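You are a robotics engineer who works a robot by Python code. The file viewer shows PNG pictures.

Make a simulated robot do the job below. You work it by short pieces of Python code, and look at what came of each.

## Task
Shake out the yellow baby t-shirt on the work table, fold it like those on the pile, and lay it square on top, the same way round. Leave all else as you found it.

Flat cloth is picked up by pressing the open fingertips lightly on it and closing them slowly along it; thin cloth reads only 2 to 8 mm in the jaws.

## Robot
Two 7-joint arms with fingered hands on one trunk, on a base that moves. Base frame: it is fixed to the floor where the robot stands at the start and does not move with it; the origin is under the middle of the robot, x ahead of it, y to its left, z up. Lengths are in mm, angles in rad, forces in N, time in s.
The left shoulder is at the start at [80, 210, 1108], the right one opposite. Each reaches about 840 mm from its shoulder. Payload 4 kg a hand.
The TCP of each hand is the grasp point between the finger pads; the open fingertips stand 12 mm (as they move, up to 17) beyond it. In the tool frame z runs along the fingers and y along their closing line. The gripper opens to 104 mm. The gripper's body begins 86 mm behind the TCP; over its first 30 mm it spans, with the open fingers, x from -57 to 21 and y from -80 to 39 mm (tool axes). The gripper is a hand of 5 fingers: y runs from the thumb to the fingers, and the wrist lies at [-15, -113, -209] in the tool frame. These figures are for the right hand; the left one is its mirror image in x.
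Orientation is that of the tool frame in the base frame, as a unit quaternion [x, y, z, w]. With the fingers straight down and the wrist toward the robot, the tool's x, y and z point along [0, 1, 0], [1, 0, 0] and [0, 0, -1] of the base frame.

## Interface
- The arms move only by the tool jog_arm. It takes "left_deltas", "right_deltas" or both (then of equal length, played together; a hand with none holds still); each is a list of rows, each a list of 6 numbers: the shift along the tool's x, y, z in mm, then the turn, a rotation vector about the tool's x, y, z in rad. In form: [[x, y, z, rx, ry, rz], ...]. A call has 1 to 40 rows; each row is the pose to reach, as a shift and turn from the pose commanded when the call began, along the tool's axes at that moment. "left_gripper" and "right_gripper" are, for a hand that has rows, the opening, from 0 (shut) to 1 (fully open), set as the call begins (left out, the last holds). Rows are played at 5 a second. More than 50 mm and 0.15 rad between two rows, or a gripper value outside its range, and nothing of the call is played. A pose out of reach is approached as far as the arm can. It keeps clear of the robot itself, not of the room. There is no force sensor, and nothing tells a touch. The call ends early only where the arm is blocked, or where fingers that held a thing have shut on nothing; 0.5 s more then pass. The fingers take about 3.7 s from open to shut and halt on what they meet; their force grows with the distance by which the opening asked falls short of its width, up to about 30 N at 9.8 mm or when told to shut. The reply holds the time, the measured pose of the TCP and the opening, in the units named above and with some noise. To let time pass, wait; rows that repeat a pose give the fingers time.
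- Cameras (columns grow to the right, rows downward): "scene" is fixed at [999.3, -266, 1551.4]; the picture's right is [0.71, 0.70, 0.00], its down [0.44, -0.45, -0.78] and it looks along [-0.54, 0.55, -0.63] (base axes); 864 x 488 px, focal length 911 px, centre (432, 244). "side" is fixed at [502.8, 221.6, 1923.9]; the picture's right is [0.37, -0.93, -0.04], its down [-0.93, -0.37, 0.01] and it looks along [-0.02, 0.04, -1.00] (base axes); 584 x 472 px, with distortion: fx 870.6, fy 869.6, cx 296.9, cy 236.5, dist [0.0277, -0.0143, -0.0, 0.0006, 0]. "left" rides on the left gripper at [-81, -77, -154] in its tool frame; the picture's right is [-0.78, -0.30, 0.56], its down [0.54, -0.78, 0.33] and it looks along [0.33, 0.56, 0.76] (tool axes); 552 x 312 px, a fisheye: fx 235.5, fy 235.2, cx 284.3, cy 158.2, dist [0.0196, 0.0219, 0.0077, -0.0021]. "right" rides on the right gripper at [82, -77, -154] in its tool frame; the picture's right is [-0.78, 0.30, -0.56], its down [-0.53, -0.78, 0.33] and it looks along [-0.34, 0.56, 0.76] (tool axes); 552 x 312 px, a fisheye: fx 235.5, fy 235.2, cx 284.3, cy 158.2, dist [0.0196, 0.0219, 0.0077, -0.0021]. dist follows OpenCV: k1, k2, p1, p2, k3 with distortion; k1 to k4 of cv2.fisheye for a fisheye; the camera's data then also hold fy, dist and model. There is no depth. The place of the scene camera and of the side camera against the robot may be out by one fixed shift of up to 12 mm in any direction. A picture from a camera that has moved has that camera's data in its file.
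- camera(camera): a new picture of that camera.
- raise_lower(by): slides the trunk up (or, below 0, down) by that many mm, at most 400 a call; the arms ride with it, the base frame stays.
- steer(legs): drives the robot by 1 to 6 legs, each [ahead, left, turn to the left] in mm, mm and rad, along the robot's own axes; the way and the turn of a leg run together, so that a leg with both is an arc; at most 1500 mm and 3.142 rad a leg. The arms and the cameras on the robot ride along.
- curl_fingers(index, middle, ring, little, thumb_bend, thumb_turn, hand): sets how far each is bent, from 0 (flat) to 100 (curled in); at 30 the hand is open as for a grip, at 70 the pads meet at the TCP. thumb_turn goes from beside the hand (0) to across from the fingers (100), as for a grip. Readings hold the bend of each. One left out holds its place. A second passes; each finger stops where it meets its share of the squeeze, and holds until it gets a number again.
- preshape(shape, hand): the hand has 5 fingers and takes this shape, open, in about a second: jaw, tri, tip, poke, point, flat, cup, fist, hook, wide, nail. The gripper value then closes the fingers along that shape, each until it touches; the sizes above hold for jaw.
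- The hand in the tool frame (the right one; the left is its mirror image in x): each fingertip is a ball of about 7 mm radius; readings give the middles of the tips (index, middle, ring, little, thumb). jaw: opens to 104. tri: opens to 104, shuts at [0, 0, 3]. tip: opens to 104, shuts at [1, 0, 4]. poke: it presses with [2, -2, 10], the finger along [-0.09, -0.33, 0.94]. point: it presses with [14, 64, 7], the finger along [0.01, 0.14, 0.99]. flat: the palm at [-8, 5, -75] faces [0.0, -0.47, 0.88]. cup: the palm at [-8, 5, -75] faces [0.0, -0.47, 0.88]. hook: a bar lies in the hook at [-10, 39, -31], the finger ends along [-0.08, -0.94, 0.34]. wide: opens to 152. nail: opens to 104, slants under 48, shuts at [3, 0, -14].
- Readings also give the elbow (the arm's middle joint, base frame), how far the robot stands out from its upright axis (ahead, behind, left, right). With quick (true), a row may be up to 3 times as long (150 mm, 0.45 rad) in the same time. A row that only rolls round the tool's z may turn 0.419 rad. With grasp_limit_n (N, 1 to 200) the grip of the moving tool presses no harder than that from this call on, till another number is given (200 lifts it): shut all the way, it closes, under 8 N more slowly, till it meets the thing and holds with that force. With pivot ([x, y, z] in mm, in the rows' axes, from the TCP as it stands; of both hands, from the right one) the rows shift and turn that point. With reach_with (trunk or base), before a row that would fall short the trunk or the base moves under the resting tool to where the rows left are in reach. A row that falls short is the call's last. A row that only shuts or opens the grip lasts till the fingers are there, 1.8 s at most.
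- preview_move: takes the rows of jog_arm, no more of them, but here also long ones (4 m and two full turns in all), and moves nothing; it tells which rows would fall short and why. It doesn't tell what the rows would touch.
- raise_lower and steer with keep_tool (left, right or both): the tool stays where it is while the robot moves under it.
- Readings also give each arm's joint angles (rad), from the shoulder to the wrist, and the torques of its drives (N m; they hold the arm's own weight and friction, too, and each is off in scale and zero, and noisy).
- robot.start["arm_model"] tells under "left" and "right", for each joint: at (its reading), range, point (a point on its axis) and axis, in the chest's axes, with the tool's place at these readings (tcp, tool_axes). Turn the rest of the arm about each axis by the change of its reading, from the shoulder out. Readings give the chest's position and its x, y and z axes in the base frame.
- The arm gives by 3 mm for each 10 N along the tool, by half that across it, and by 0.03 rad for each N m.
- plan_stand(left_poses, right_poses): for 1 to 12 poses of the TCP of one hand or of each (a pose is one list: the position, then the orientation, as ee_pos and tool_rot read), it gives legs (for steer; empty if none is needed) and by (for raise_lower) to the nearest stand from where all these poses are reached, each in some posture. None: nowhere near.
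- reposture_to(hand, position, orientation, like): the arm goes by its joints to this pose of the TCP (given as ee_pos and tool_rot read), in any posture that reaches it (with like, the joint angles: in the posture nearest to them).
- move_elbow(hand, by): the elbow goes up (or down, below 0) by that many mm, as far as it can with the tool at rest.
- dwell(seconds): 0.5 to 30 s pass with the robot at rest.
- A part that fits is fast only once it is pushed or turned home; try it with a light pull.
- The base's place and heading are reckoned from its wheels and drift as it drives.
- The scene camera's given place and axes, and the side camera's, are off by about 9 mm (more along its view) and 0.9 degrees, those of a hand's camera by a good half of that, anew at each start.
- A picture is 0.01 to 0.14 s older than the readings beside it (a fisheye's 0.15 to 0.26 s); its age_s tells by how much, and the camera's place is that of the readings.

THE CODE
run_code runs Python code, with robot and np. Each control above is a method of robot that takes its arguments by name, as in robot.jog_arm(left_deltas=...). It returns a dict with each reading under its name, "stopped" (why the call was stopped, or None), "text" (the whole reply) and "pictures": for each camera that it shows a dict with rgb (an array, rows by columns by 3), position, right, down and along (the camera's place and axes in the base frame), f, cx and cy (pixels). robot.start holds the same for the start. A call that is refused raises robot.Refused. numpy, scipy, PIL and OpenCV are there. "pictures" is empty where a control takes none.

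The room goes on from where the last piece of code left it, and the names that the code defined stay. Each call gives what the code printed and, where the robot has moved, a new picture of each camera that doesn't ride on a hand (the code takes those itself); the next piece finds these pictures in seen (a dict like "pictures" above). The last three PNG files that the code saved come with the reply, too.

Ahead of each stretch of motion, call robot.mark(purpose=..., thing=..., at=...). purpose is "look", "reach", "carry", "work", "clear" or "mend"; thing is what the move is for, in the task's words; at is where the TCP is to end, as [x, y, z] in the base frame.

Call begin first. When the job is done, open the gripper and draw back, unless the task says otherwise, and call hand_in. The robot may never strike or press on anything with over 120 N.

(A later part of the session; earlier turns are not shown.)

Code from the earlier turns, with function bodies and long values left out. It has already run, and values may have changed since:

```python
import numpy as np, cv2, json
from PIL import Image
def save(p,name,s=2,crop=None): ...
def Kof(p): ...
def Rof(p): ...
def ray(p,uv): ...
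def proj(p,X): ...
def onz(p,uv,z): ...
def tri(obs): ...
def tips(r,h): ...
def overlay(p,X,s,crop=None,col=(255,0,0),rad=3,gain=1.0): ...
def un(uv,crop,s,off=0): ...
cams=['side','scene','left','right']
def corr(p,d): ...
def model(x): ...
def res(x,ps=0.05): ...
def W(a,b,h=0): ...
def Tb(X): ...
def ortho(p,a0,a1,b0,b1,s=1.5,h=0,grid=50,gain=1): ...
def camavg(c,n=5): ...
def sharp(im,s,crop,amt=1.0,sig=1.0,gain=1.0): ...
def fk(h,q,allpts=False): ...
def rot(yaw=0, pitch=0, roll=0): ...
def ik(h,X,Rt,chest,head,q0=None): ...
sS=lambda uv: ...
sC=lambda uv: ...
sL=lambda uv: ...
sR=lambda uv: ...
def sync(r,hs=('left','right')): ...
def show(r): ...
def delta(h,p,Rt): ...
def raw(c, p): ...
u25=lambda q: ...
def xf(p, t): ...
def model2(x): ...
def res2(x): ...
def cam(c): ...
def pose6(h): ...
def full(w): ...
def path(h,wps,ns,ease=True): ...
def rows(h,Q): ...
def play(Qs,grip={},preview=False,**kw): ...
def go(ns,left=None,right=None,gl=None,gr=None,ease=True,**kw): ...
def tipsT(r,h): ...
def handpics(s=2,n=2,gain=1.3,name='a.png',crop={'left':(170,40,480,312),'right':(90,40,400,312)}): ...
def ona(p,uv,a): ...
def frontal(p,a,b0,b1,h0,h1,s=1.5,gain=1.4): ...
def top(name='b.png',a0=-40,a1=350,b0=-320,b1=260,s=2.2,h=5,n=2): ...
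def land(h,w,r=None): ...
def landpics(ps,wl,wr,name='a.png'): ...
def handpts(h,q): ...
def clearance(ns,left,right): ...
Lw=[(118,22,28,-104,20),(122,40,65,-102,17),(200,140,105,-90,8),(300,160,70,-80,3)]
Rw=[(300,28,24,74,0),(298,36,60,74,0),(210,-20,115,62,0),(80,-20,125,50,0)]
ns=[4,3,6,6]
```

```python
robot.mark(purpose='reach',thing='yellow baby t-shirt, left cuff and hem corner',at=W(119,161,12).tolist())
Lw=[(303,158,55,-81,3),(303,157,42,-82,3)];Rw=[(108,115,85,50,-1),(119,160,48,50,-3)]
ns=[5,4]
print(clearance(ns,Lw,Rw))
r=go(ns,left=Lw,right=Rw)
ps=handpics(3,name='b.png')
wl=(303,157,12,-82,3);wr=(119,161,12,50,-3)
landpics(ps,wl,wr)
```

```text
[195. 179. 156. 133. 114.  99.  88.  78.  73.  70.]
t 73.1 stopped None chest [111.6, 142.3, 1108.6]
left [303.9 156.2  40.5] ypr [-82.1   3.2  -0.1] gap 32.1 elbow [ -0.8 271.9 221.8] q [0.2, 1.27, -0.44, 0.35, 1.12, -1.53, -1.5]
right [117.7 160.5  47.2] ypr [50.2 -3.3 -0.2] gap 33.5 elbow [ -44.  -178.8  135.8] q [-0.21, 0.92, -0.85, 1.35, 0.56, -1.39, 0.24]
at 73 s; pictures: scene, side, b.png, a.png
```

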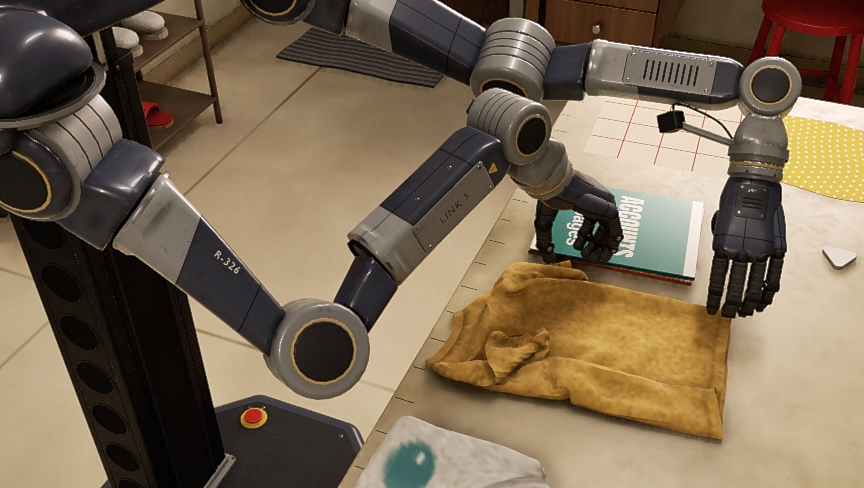

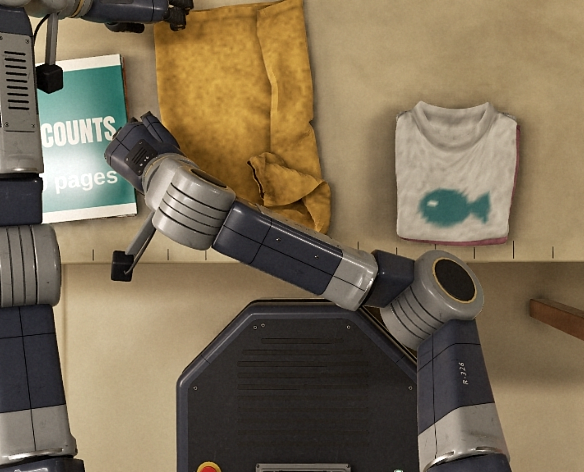

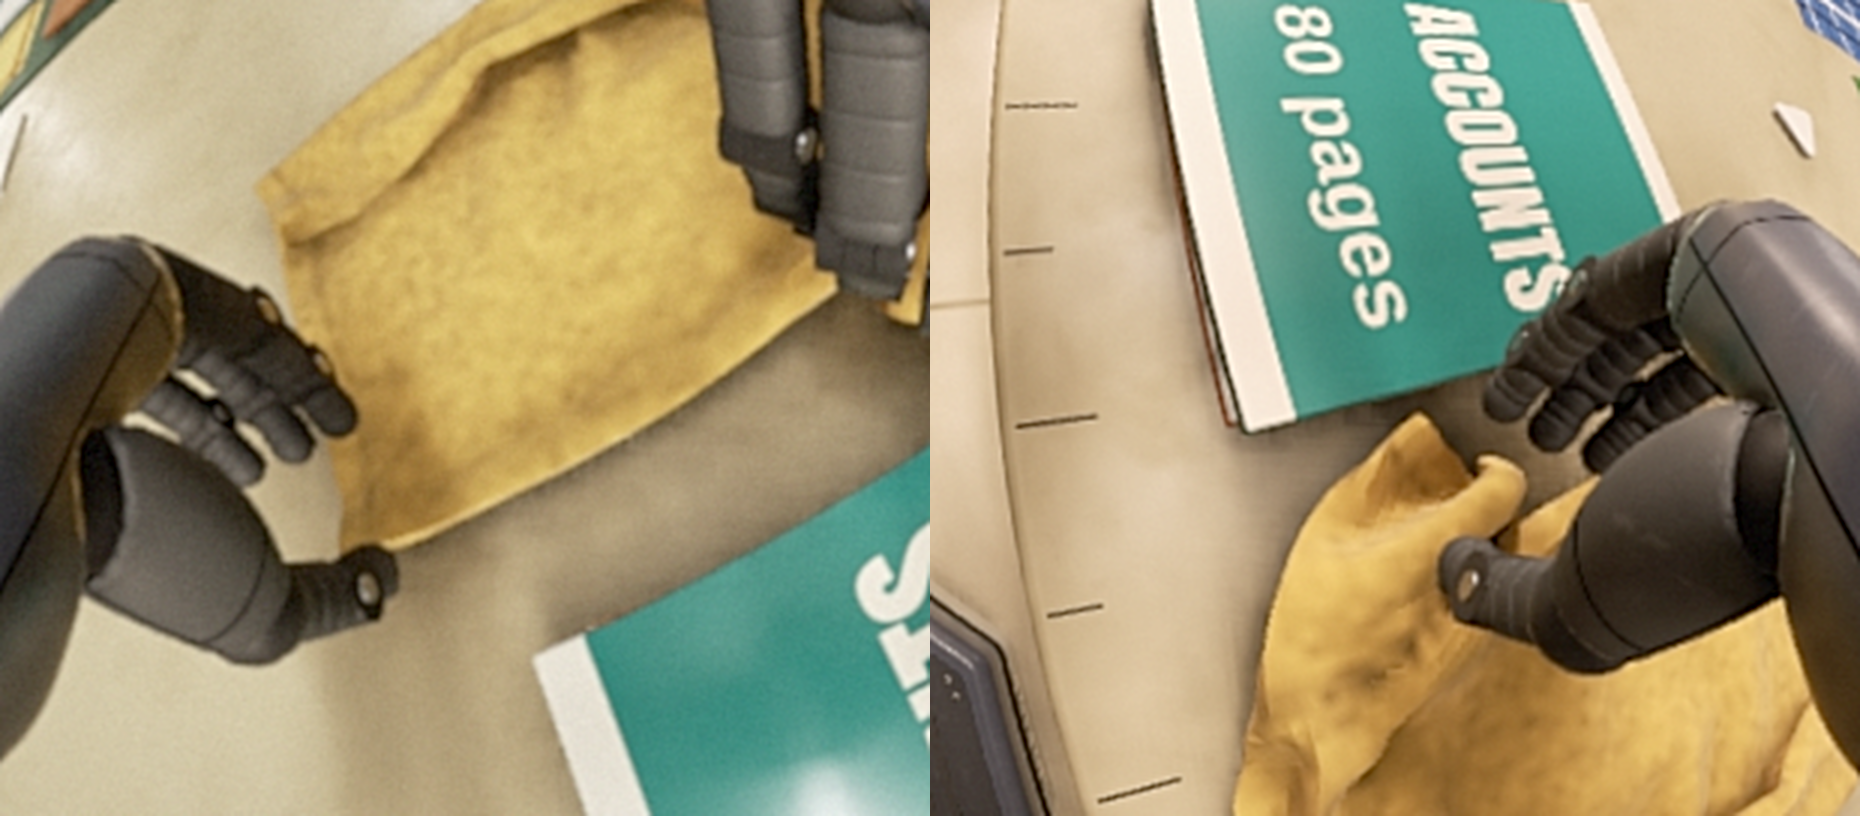

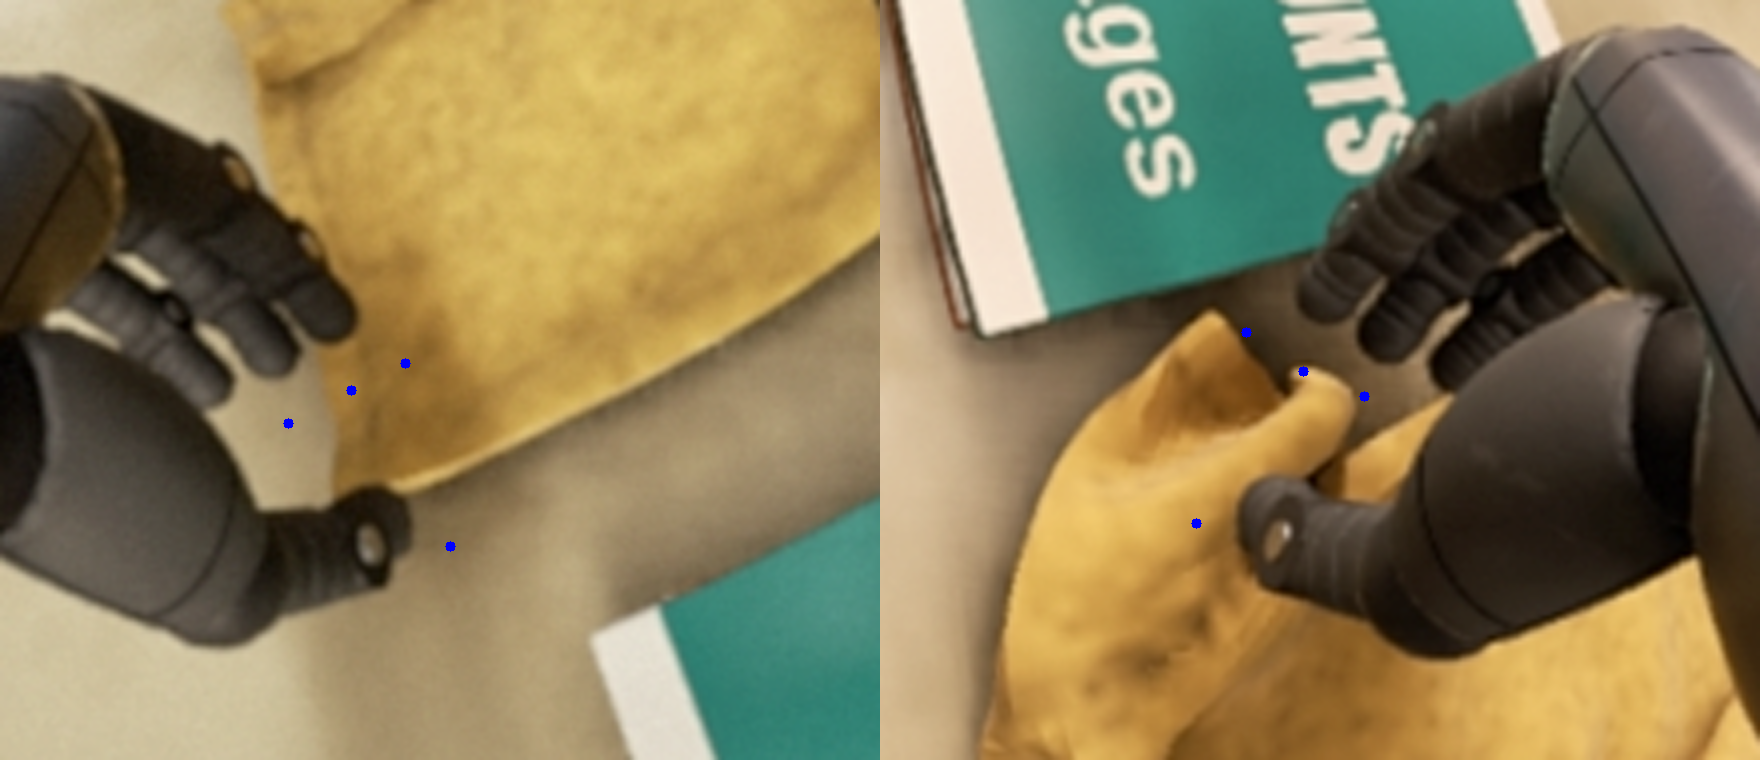

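```python
wl=(302,156,12,-82,3);wr=(123,162,12.5,50,-4)
r=go([4],left=[wl],right=[wr])
r=go([6],left=[(302,148,11.5,-82,3)],right=[(121,160,12.5,50,-4)],gl=0,gr=0,ease=False)
for h in('left','right'): print(tipsT(r,h)[[0,1,2,4]],r[h+'_bend'])
ps=handpics(3,name='c.png')
robot.mark(purpose='work',thing='yellow baby t-shirt, fold the left side in',at=W(308,73,22).tolist())
Lw=[(302,146,28,-82,3),(303,132,46,-81,3)];Rw=[(115,162,42,52,-2),(102,150,76,64,4)]
print(clearance([3,4],Lw,Rw))
r=go([3,4],left=Lw,right=Rw)
ps=handpics(3,crop={'left':(200,0,530,312),'right':(40,0,370,312)})
S1=top()
```

```text
t 74.3 stopped None chest [110.9, 141.8, 1108.7]
left [303.2 155.3  12.5] ypr [-82.3   3.2   0. ] gap 32.4 elbow [ -1.7 266.9 216.8] q [0.18, 1.25, -0.44, 0.28, 1.12, -1.48, -1.56]
right [121.2 162.9  12.7] ypr [50.2 -4.  -0.3] gap 33.5 elbow [ -52.2 -177.8  126.8] q [-0.22, 0.88, -0.87, 1.28, 0.53, -1.31, 0.21]
t 76.0 stopped None chest [110.5, 141.7, 1108.7]
left [303.  147.2  13.2] ypr [-82.3   3.2   0. ] gap 0.0 elbow [ -1.8 263.7 214.8] q [0.17, 1.25, -0.44, 0.3, 1.11, -1.48, -1.54]
right [120.  160.4  13.7] ypr [50.2 -4.1 -0.3] gap 0.0 elbow [ -52.9 -179.6  125.8] q [-0.22, 0.88, -0.87, 1.29, 0.53, -1.32, 0.21]
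[[298.  144.1   9.6]
 [314.  145.4   9.1]
 [329.8 151.2  13.5]
 [302.1 157.6   7.6]] [70.0, 71.0, 72.0, 72.0, 70.0, 100.0]
[[117.4 167.3   8.4]
 [130.6 154.5   8.5]
 [141.1 142.9  13.6]
 [112.  150.6  10.7]] [69.0, 71.0, 72.0, 72.0, 70.0, 100.0]
[65. 63. 61. 59. 58. 57. 56. 56.]
t 78.3 stopped None chest [111.7, 141.9, 1108.1]
left [303.9 131.   44.9] ypr [-81.1   3.1  -0.4] gap 0.0 elbow [ -1.2 262.4 214.8] q [0.17, 1.25, -0.43, 0.41, 1.1, -1.52, -1.42]
right [101.5 150.4  76. ] ypr [64.1  3.8  0. ] gap 0.0 elbow [ -50.7 -207.3  125.8] q [-0.09, 0.88, -0.85, 1.5, 0.72, -1.34, -0.02]
at 78 s; pictures: scene, side, c.png, a.png, b.png
```

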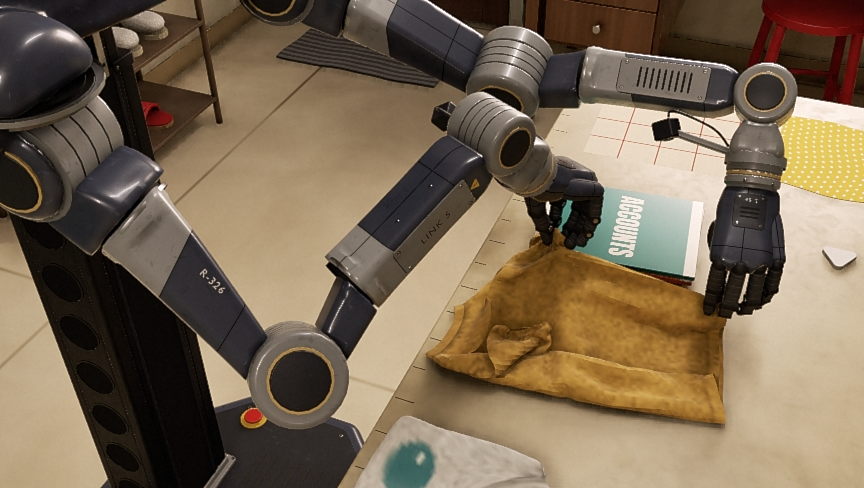

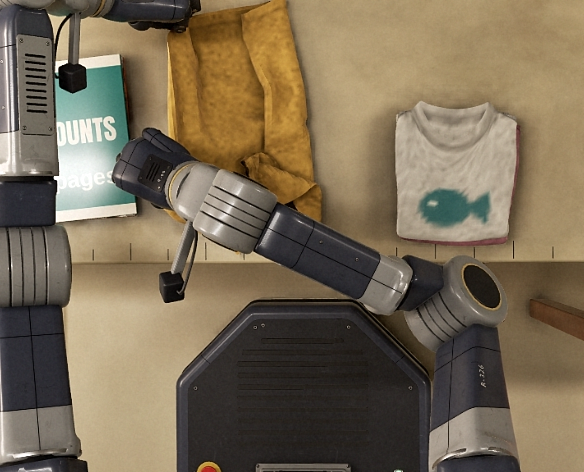

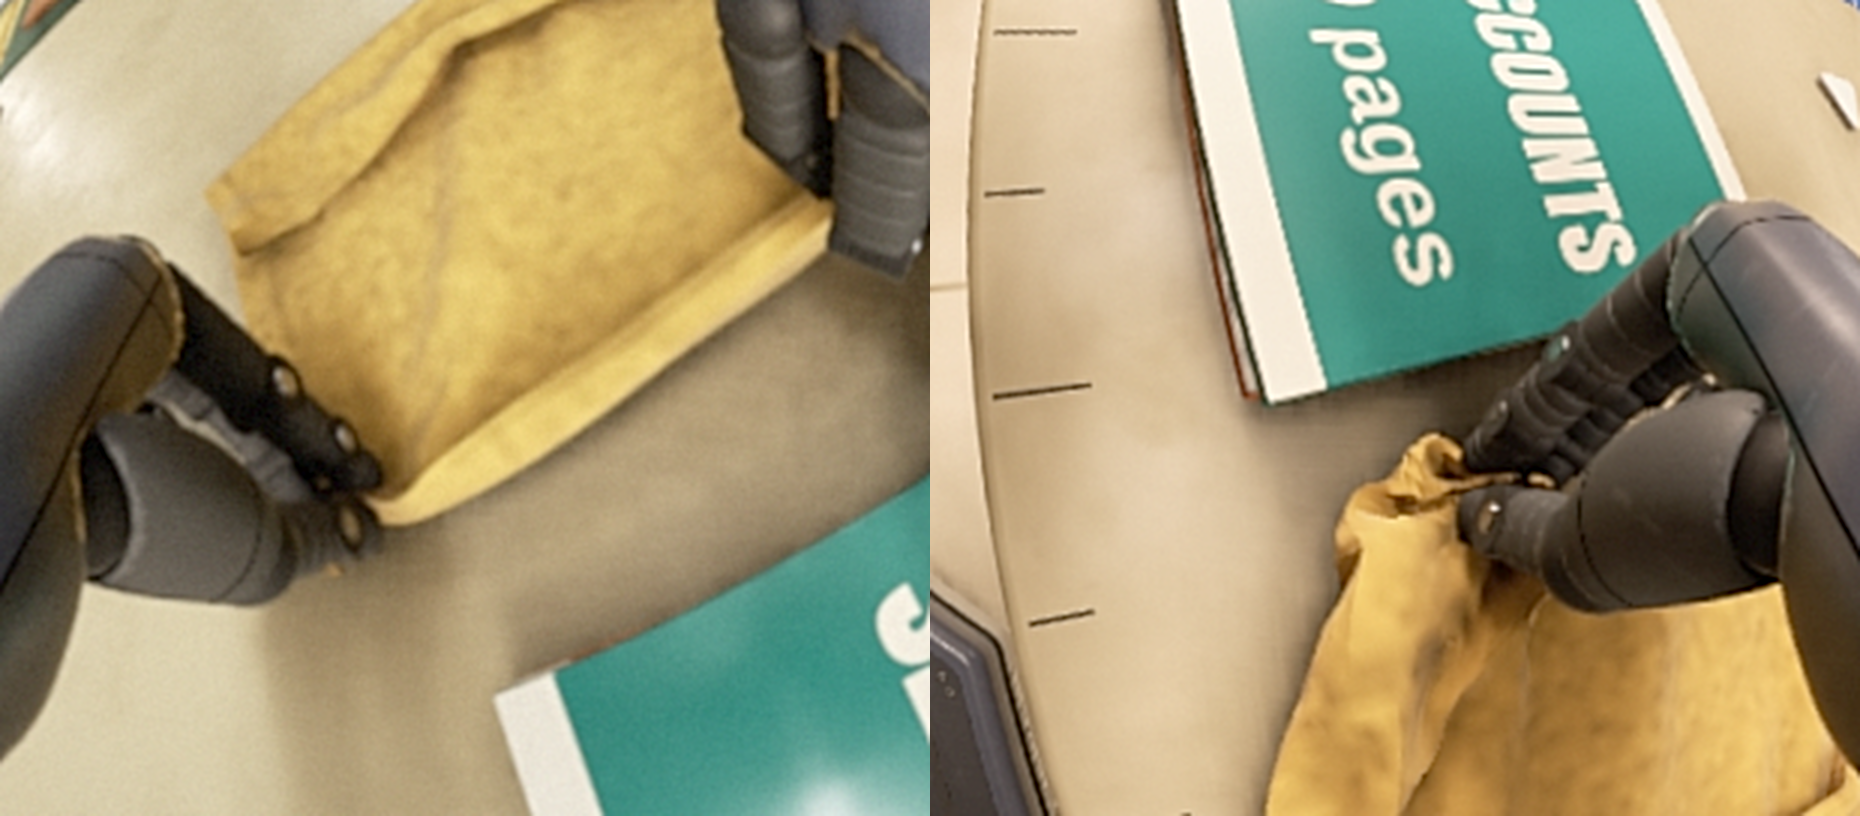

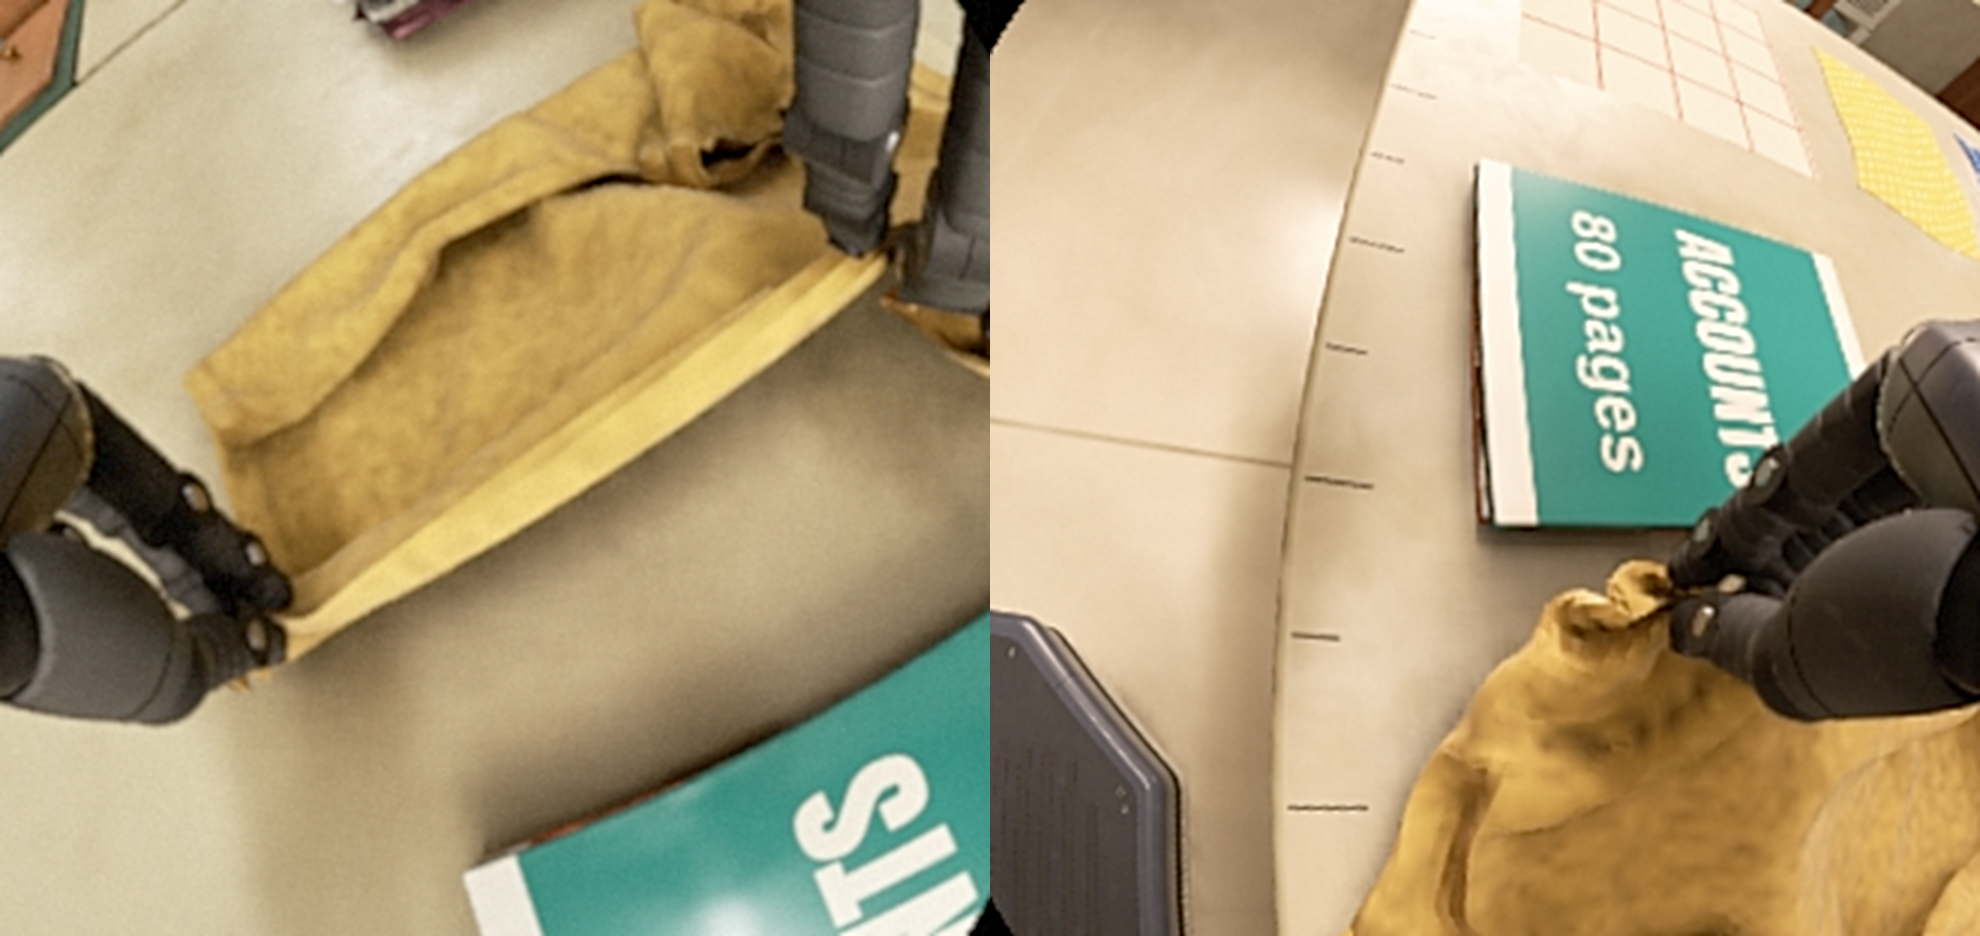

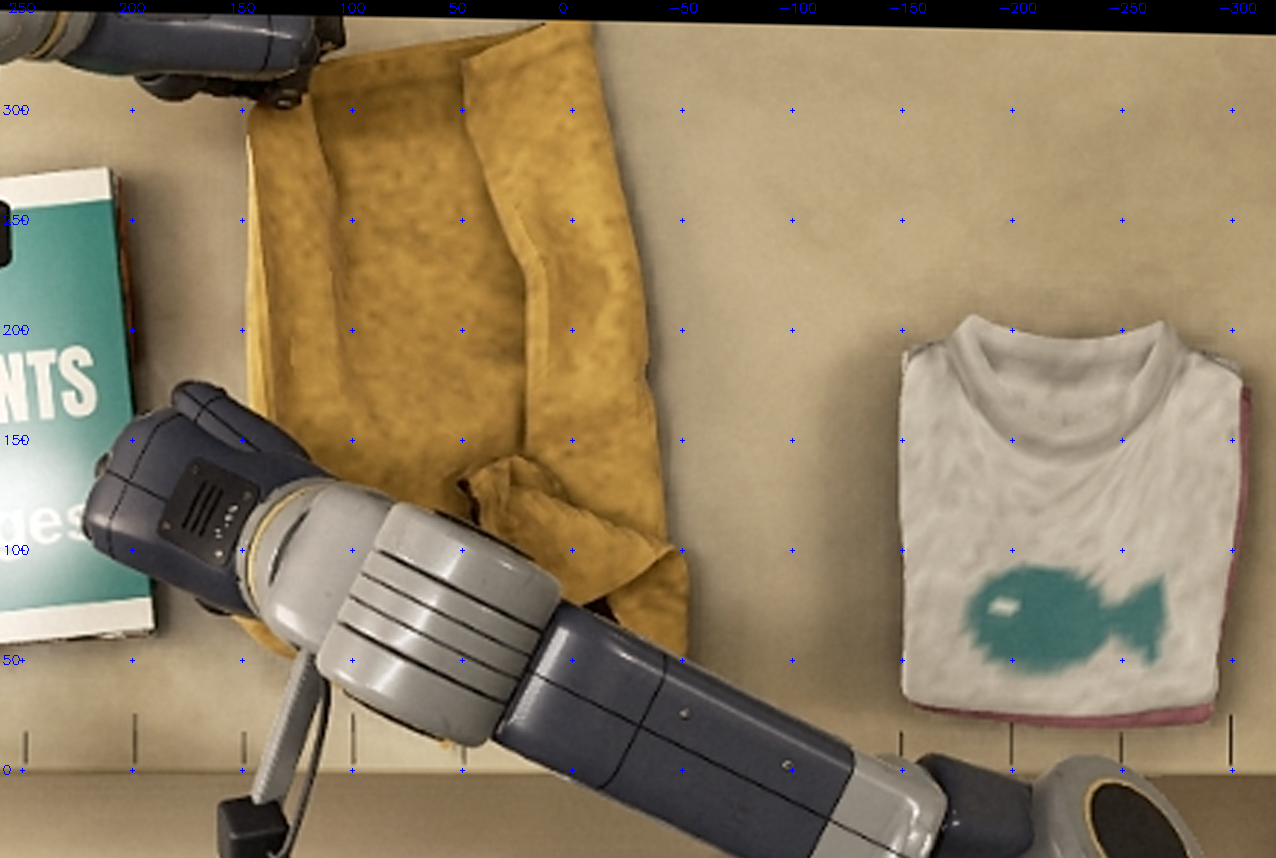

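```python
Lw=[(305,118,47,-80,3),(307,107,38,-78,2),(308,101,23,-77,0)]
Rw=[(105,105,86,82,10),(111,62,64,100,16),(115,38,36,112,20)]
ns=[4,4,4]
print(clearance(ns,Lw,Rw))
robot.mark(purpose='work',thing='yellow baby t-shirt, fold the left side in',at=W(308,101,23).tolist())
r=go(ns,left=Lw,right=Rw)
ps=handpics(3,crop={'left':(200,0,530,312),'right':(40,0,370,312)})
S1=top()
```

```text
[56. 57. 59. 63. 66. 70. 76. 81. 86. 90. 94. 98. 99.]
t 81.7 stopped None chest [111.9, 141.6, 1108.4]
left [309.  100.3  21.7] ypr [-77.5   0.   -0.4] gap 0.0 elbow [ -1.8 244.4 207.8] q [0.1, 1.22, -0.45, 0.41, 1.05, -1.42, -1.32]
right [113.8  38.2  36.2] ypr [111.8  19.7   0.3] gap 0.0 elbow [ -62.1 -261.8  118.8] q [0.17, 0.85, -0.72, 1.1, 1.51, -1.61, -1.35]
at 82 s; pictures: scene, side, a.png, b.png
```

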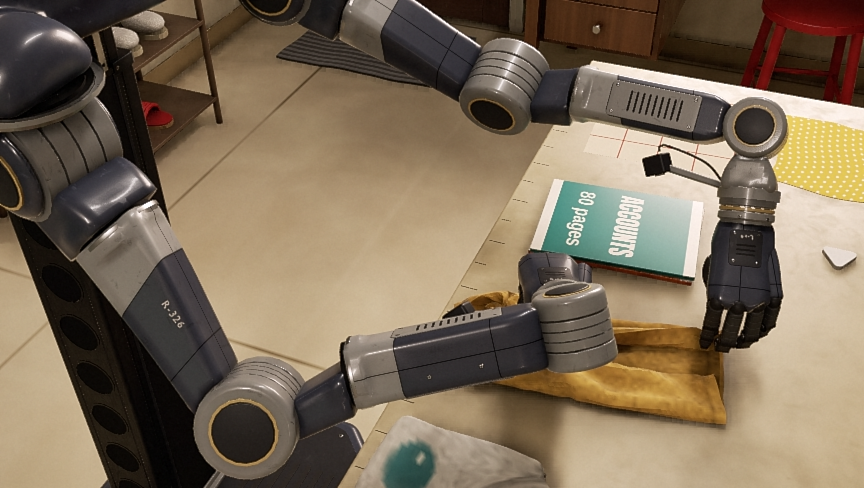

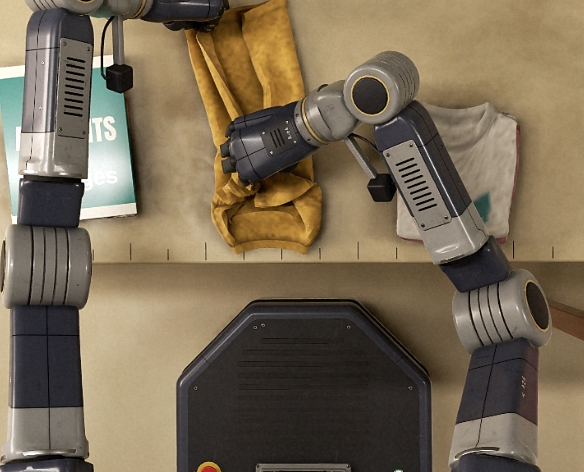

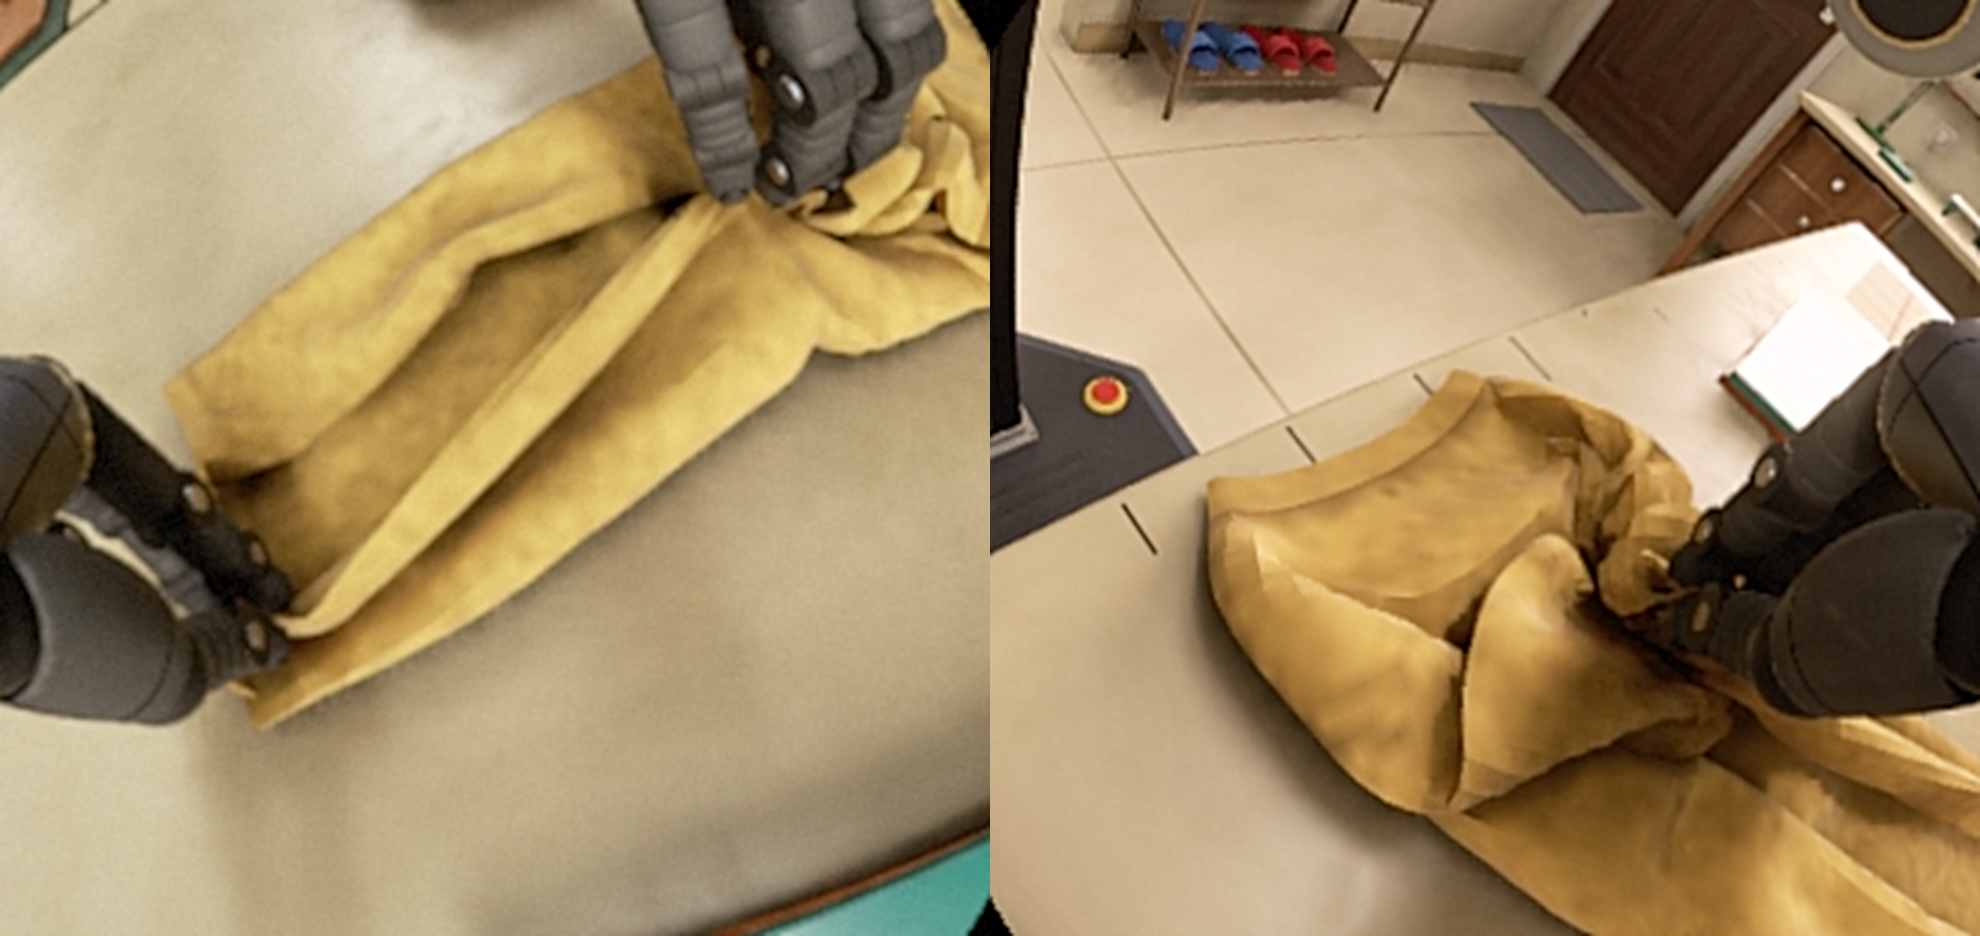

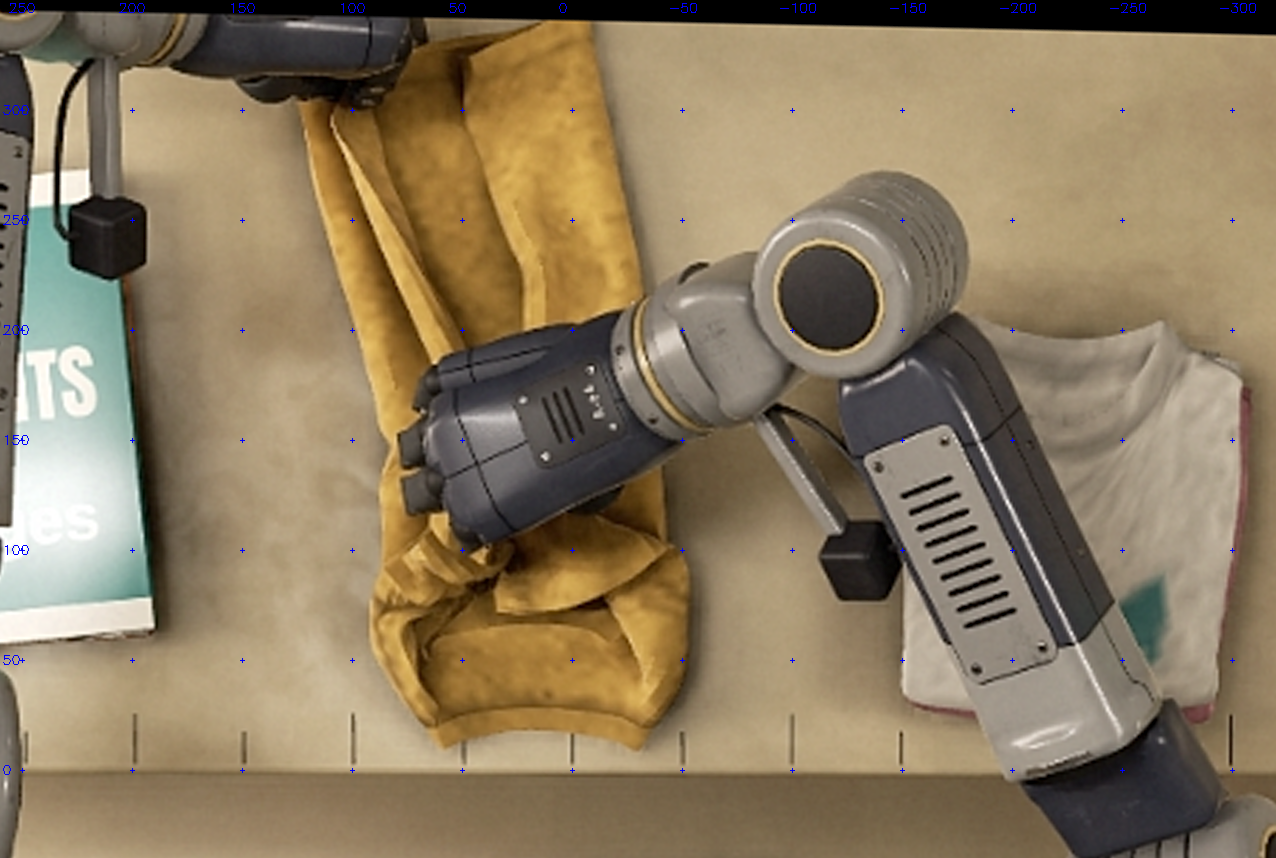

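```python
r=go([3],left=[(308,102,21,-77,0)],right=[(114,52,32,108,18)])
robot.mark(purpose='clear',thing='yellow baby t-shirt, left side',at=W(60,190,130).tolist())
Lw=[(308,94,24,-77,0),(306,84,58,-77,0),(210,190,115,-62,3),(110,215,130,-50,5)]
Rw=[(115,46,35,108,18),(116,34,70,106,16),(90,-40,115,80,10),(40,-95,130,50,8)]
ns=[4,3,5,5]
print(clearance(ns,Lw,Rw))
r=go(ns,left=Lw,right=Rw,gl=32,gr=32)
ps=handpics(3,crop={'left':(200,0,530,312),'right':(40,0,370,312)})
S1=top(n=4)
```

```text
t 82.7 stopped None chest [111.9, 141.6, 1108.4]
left [308.9 101.4  19.8] ypr [-77.4   0.   -0.3] gap 0.0 elbow [ -1.8 244.4 206.8] q [0.1, 1.22, -0.45, 0.41, 1.05, -1.42, -1.33]
right [112.9  52.1  31.9] ypr [108.2  17.9   0.3] gap 0.0 elbow [ -67.3 -258.6  113.8] q [0.16, 0.83, -0.73, 1.15, 1.46, -1.54, -1.27]
[ 91.  91.  90.  90.  89.  88.  86.  88. 101. 112. 119. 142. 165. 186. 205. 216. 227. 232.]
t 86.6 stopped None chest [110.7, 141.3, 1108.4]
left [111.5 215.2 129.3] ypr [-50.1   4.8  -0. ] gap 32.7 elbow [-144.6  338.1   89.8] q [0.73, 0.72, -0.48, 1.83, 1.04, -1.86, -0.54]
right [ 39.1 -94.  131.1] ypr [49.9  8.  -0. ] gap 33.2 elbow [-162.3 -313.2   65.8] q [0.64, 0.57, -0.74, 2.22, 0.88, -1.77, -0.14]
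at 87 s; pictures: scene, side, a.png, b.png
```

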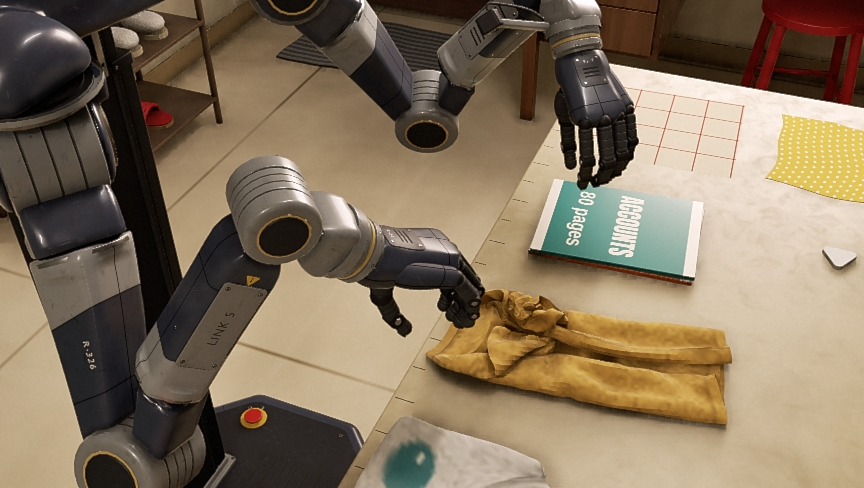

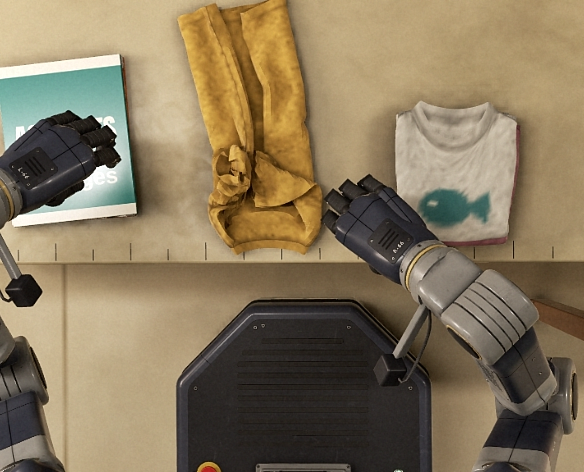

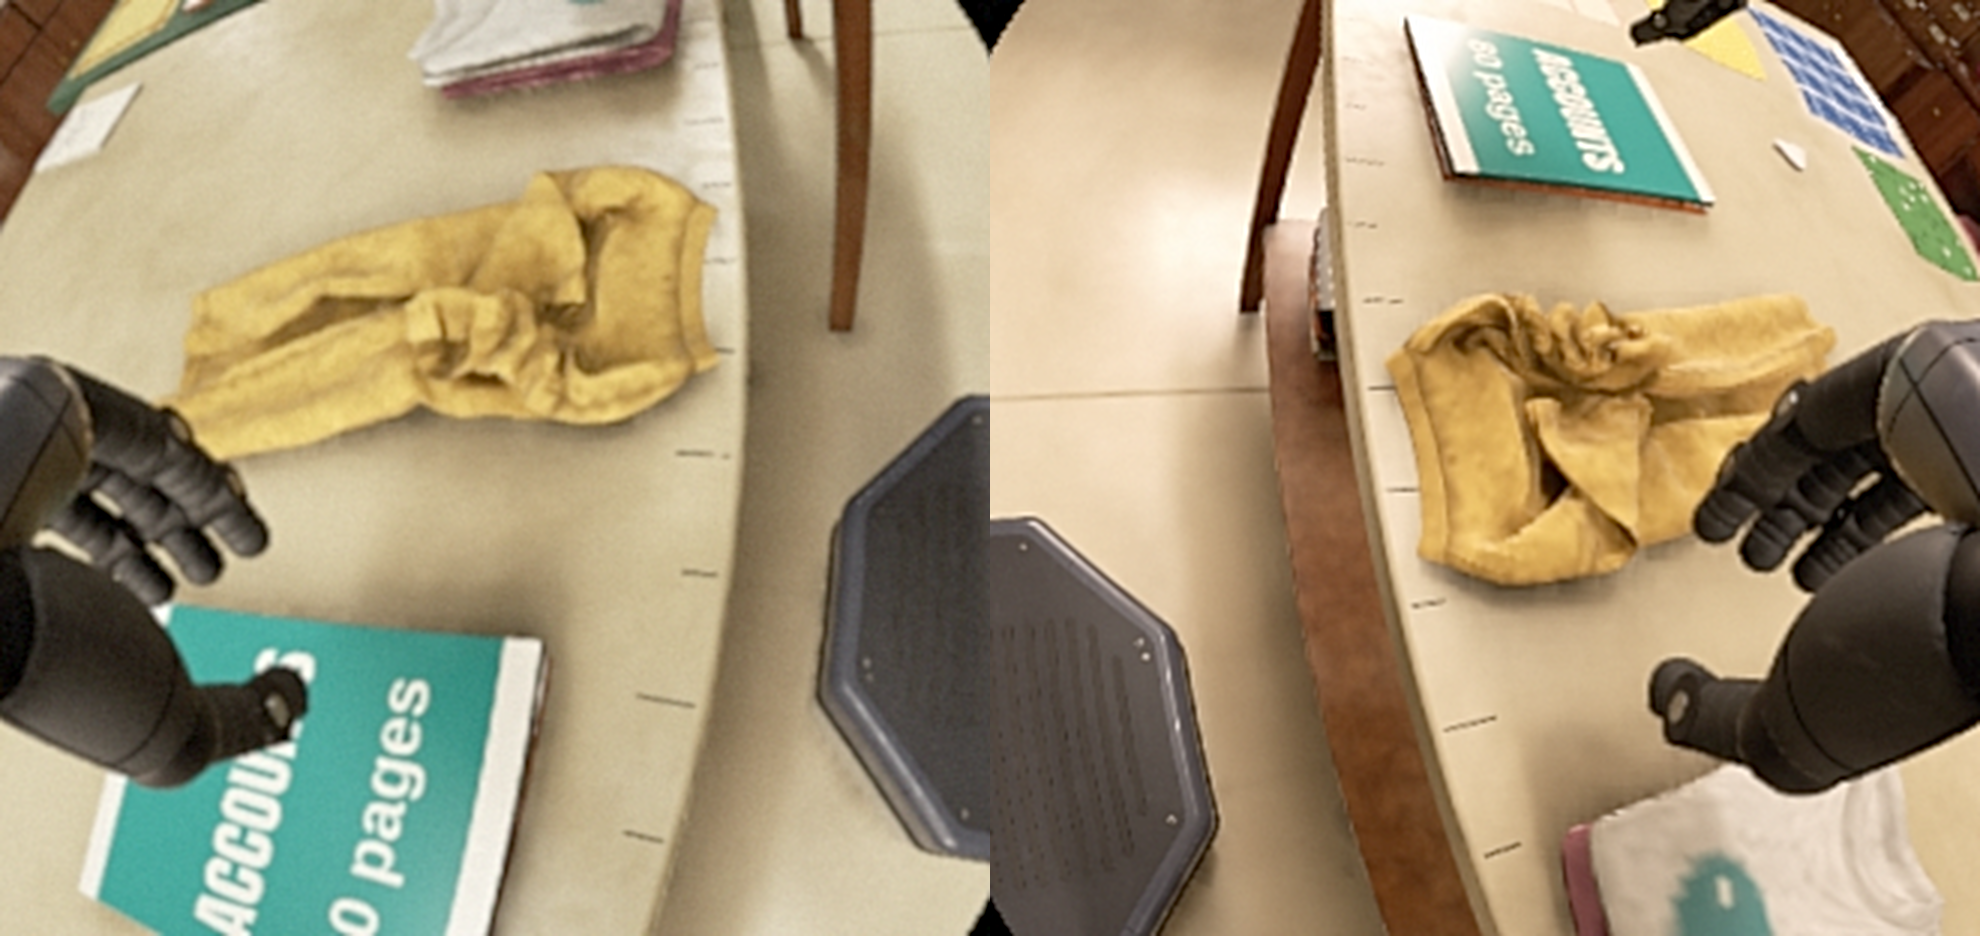

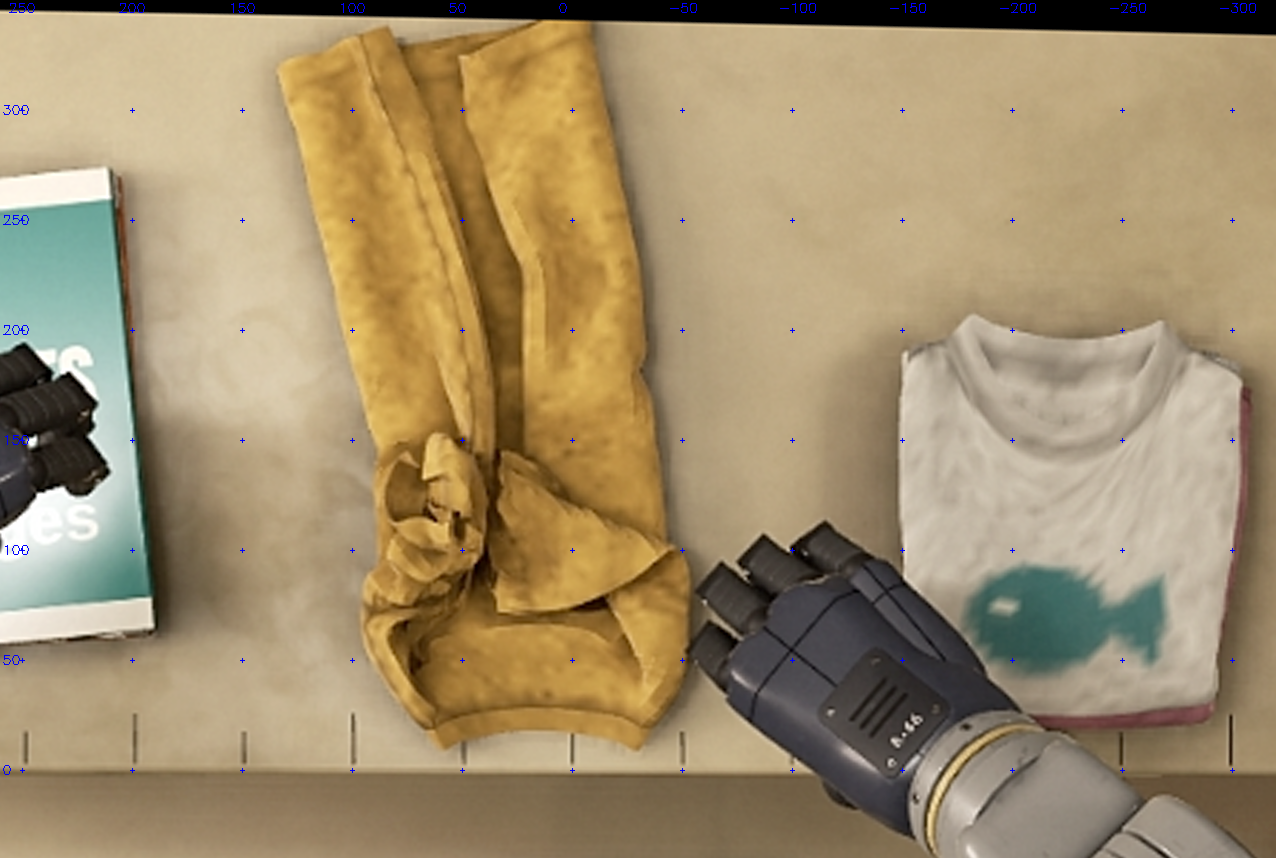

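```python
Q={c:camavg(c,6) for c in cams}
Image.fromarray(sharp(Q['side'],11,(198,135,330,260),.6,1,1.25)).save('a.png')
Image.fromarray(sharp(Q['scene'],11,(470,275,600,385),.3,1,1.25)).save('b.png')
Image.fromarray(np.hstack([sharp(Q['left'],11,(325,75,410,155),1.2,1.1,1.),sharp(Q['right'],11,(180,85,270,165),1.,1.1,1.2)])).save('c.png')
```

```text
at 87 s; pictures: a.png, b.png, c.png
```

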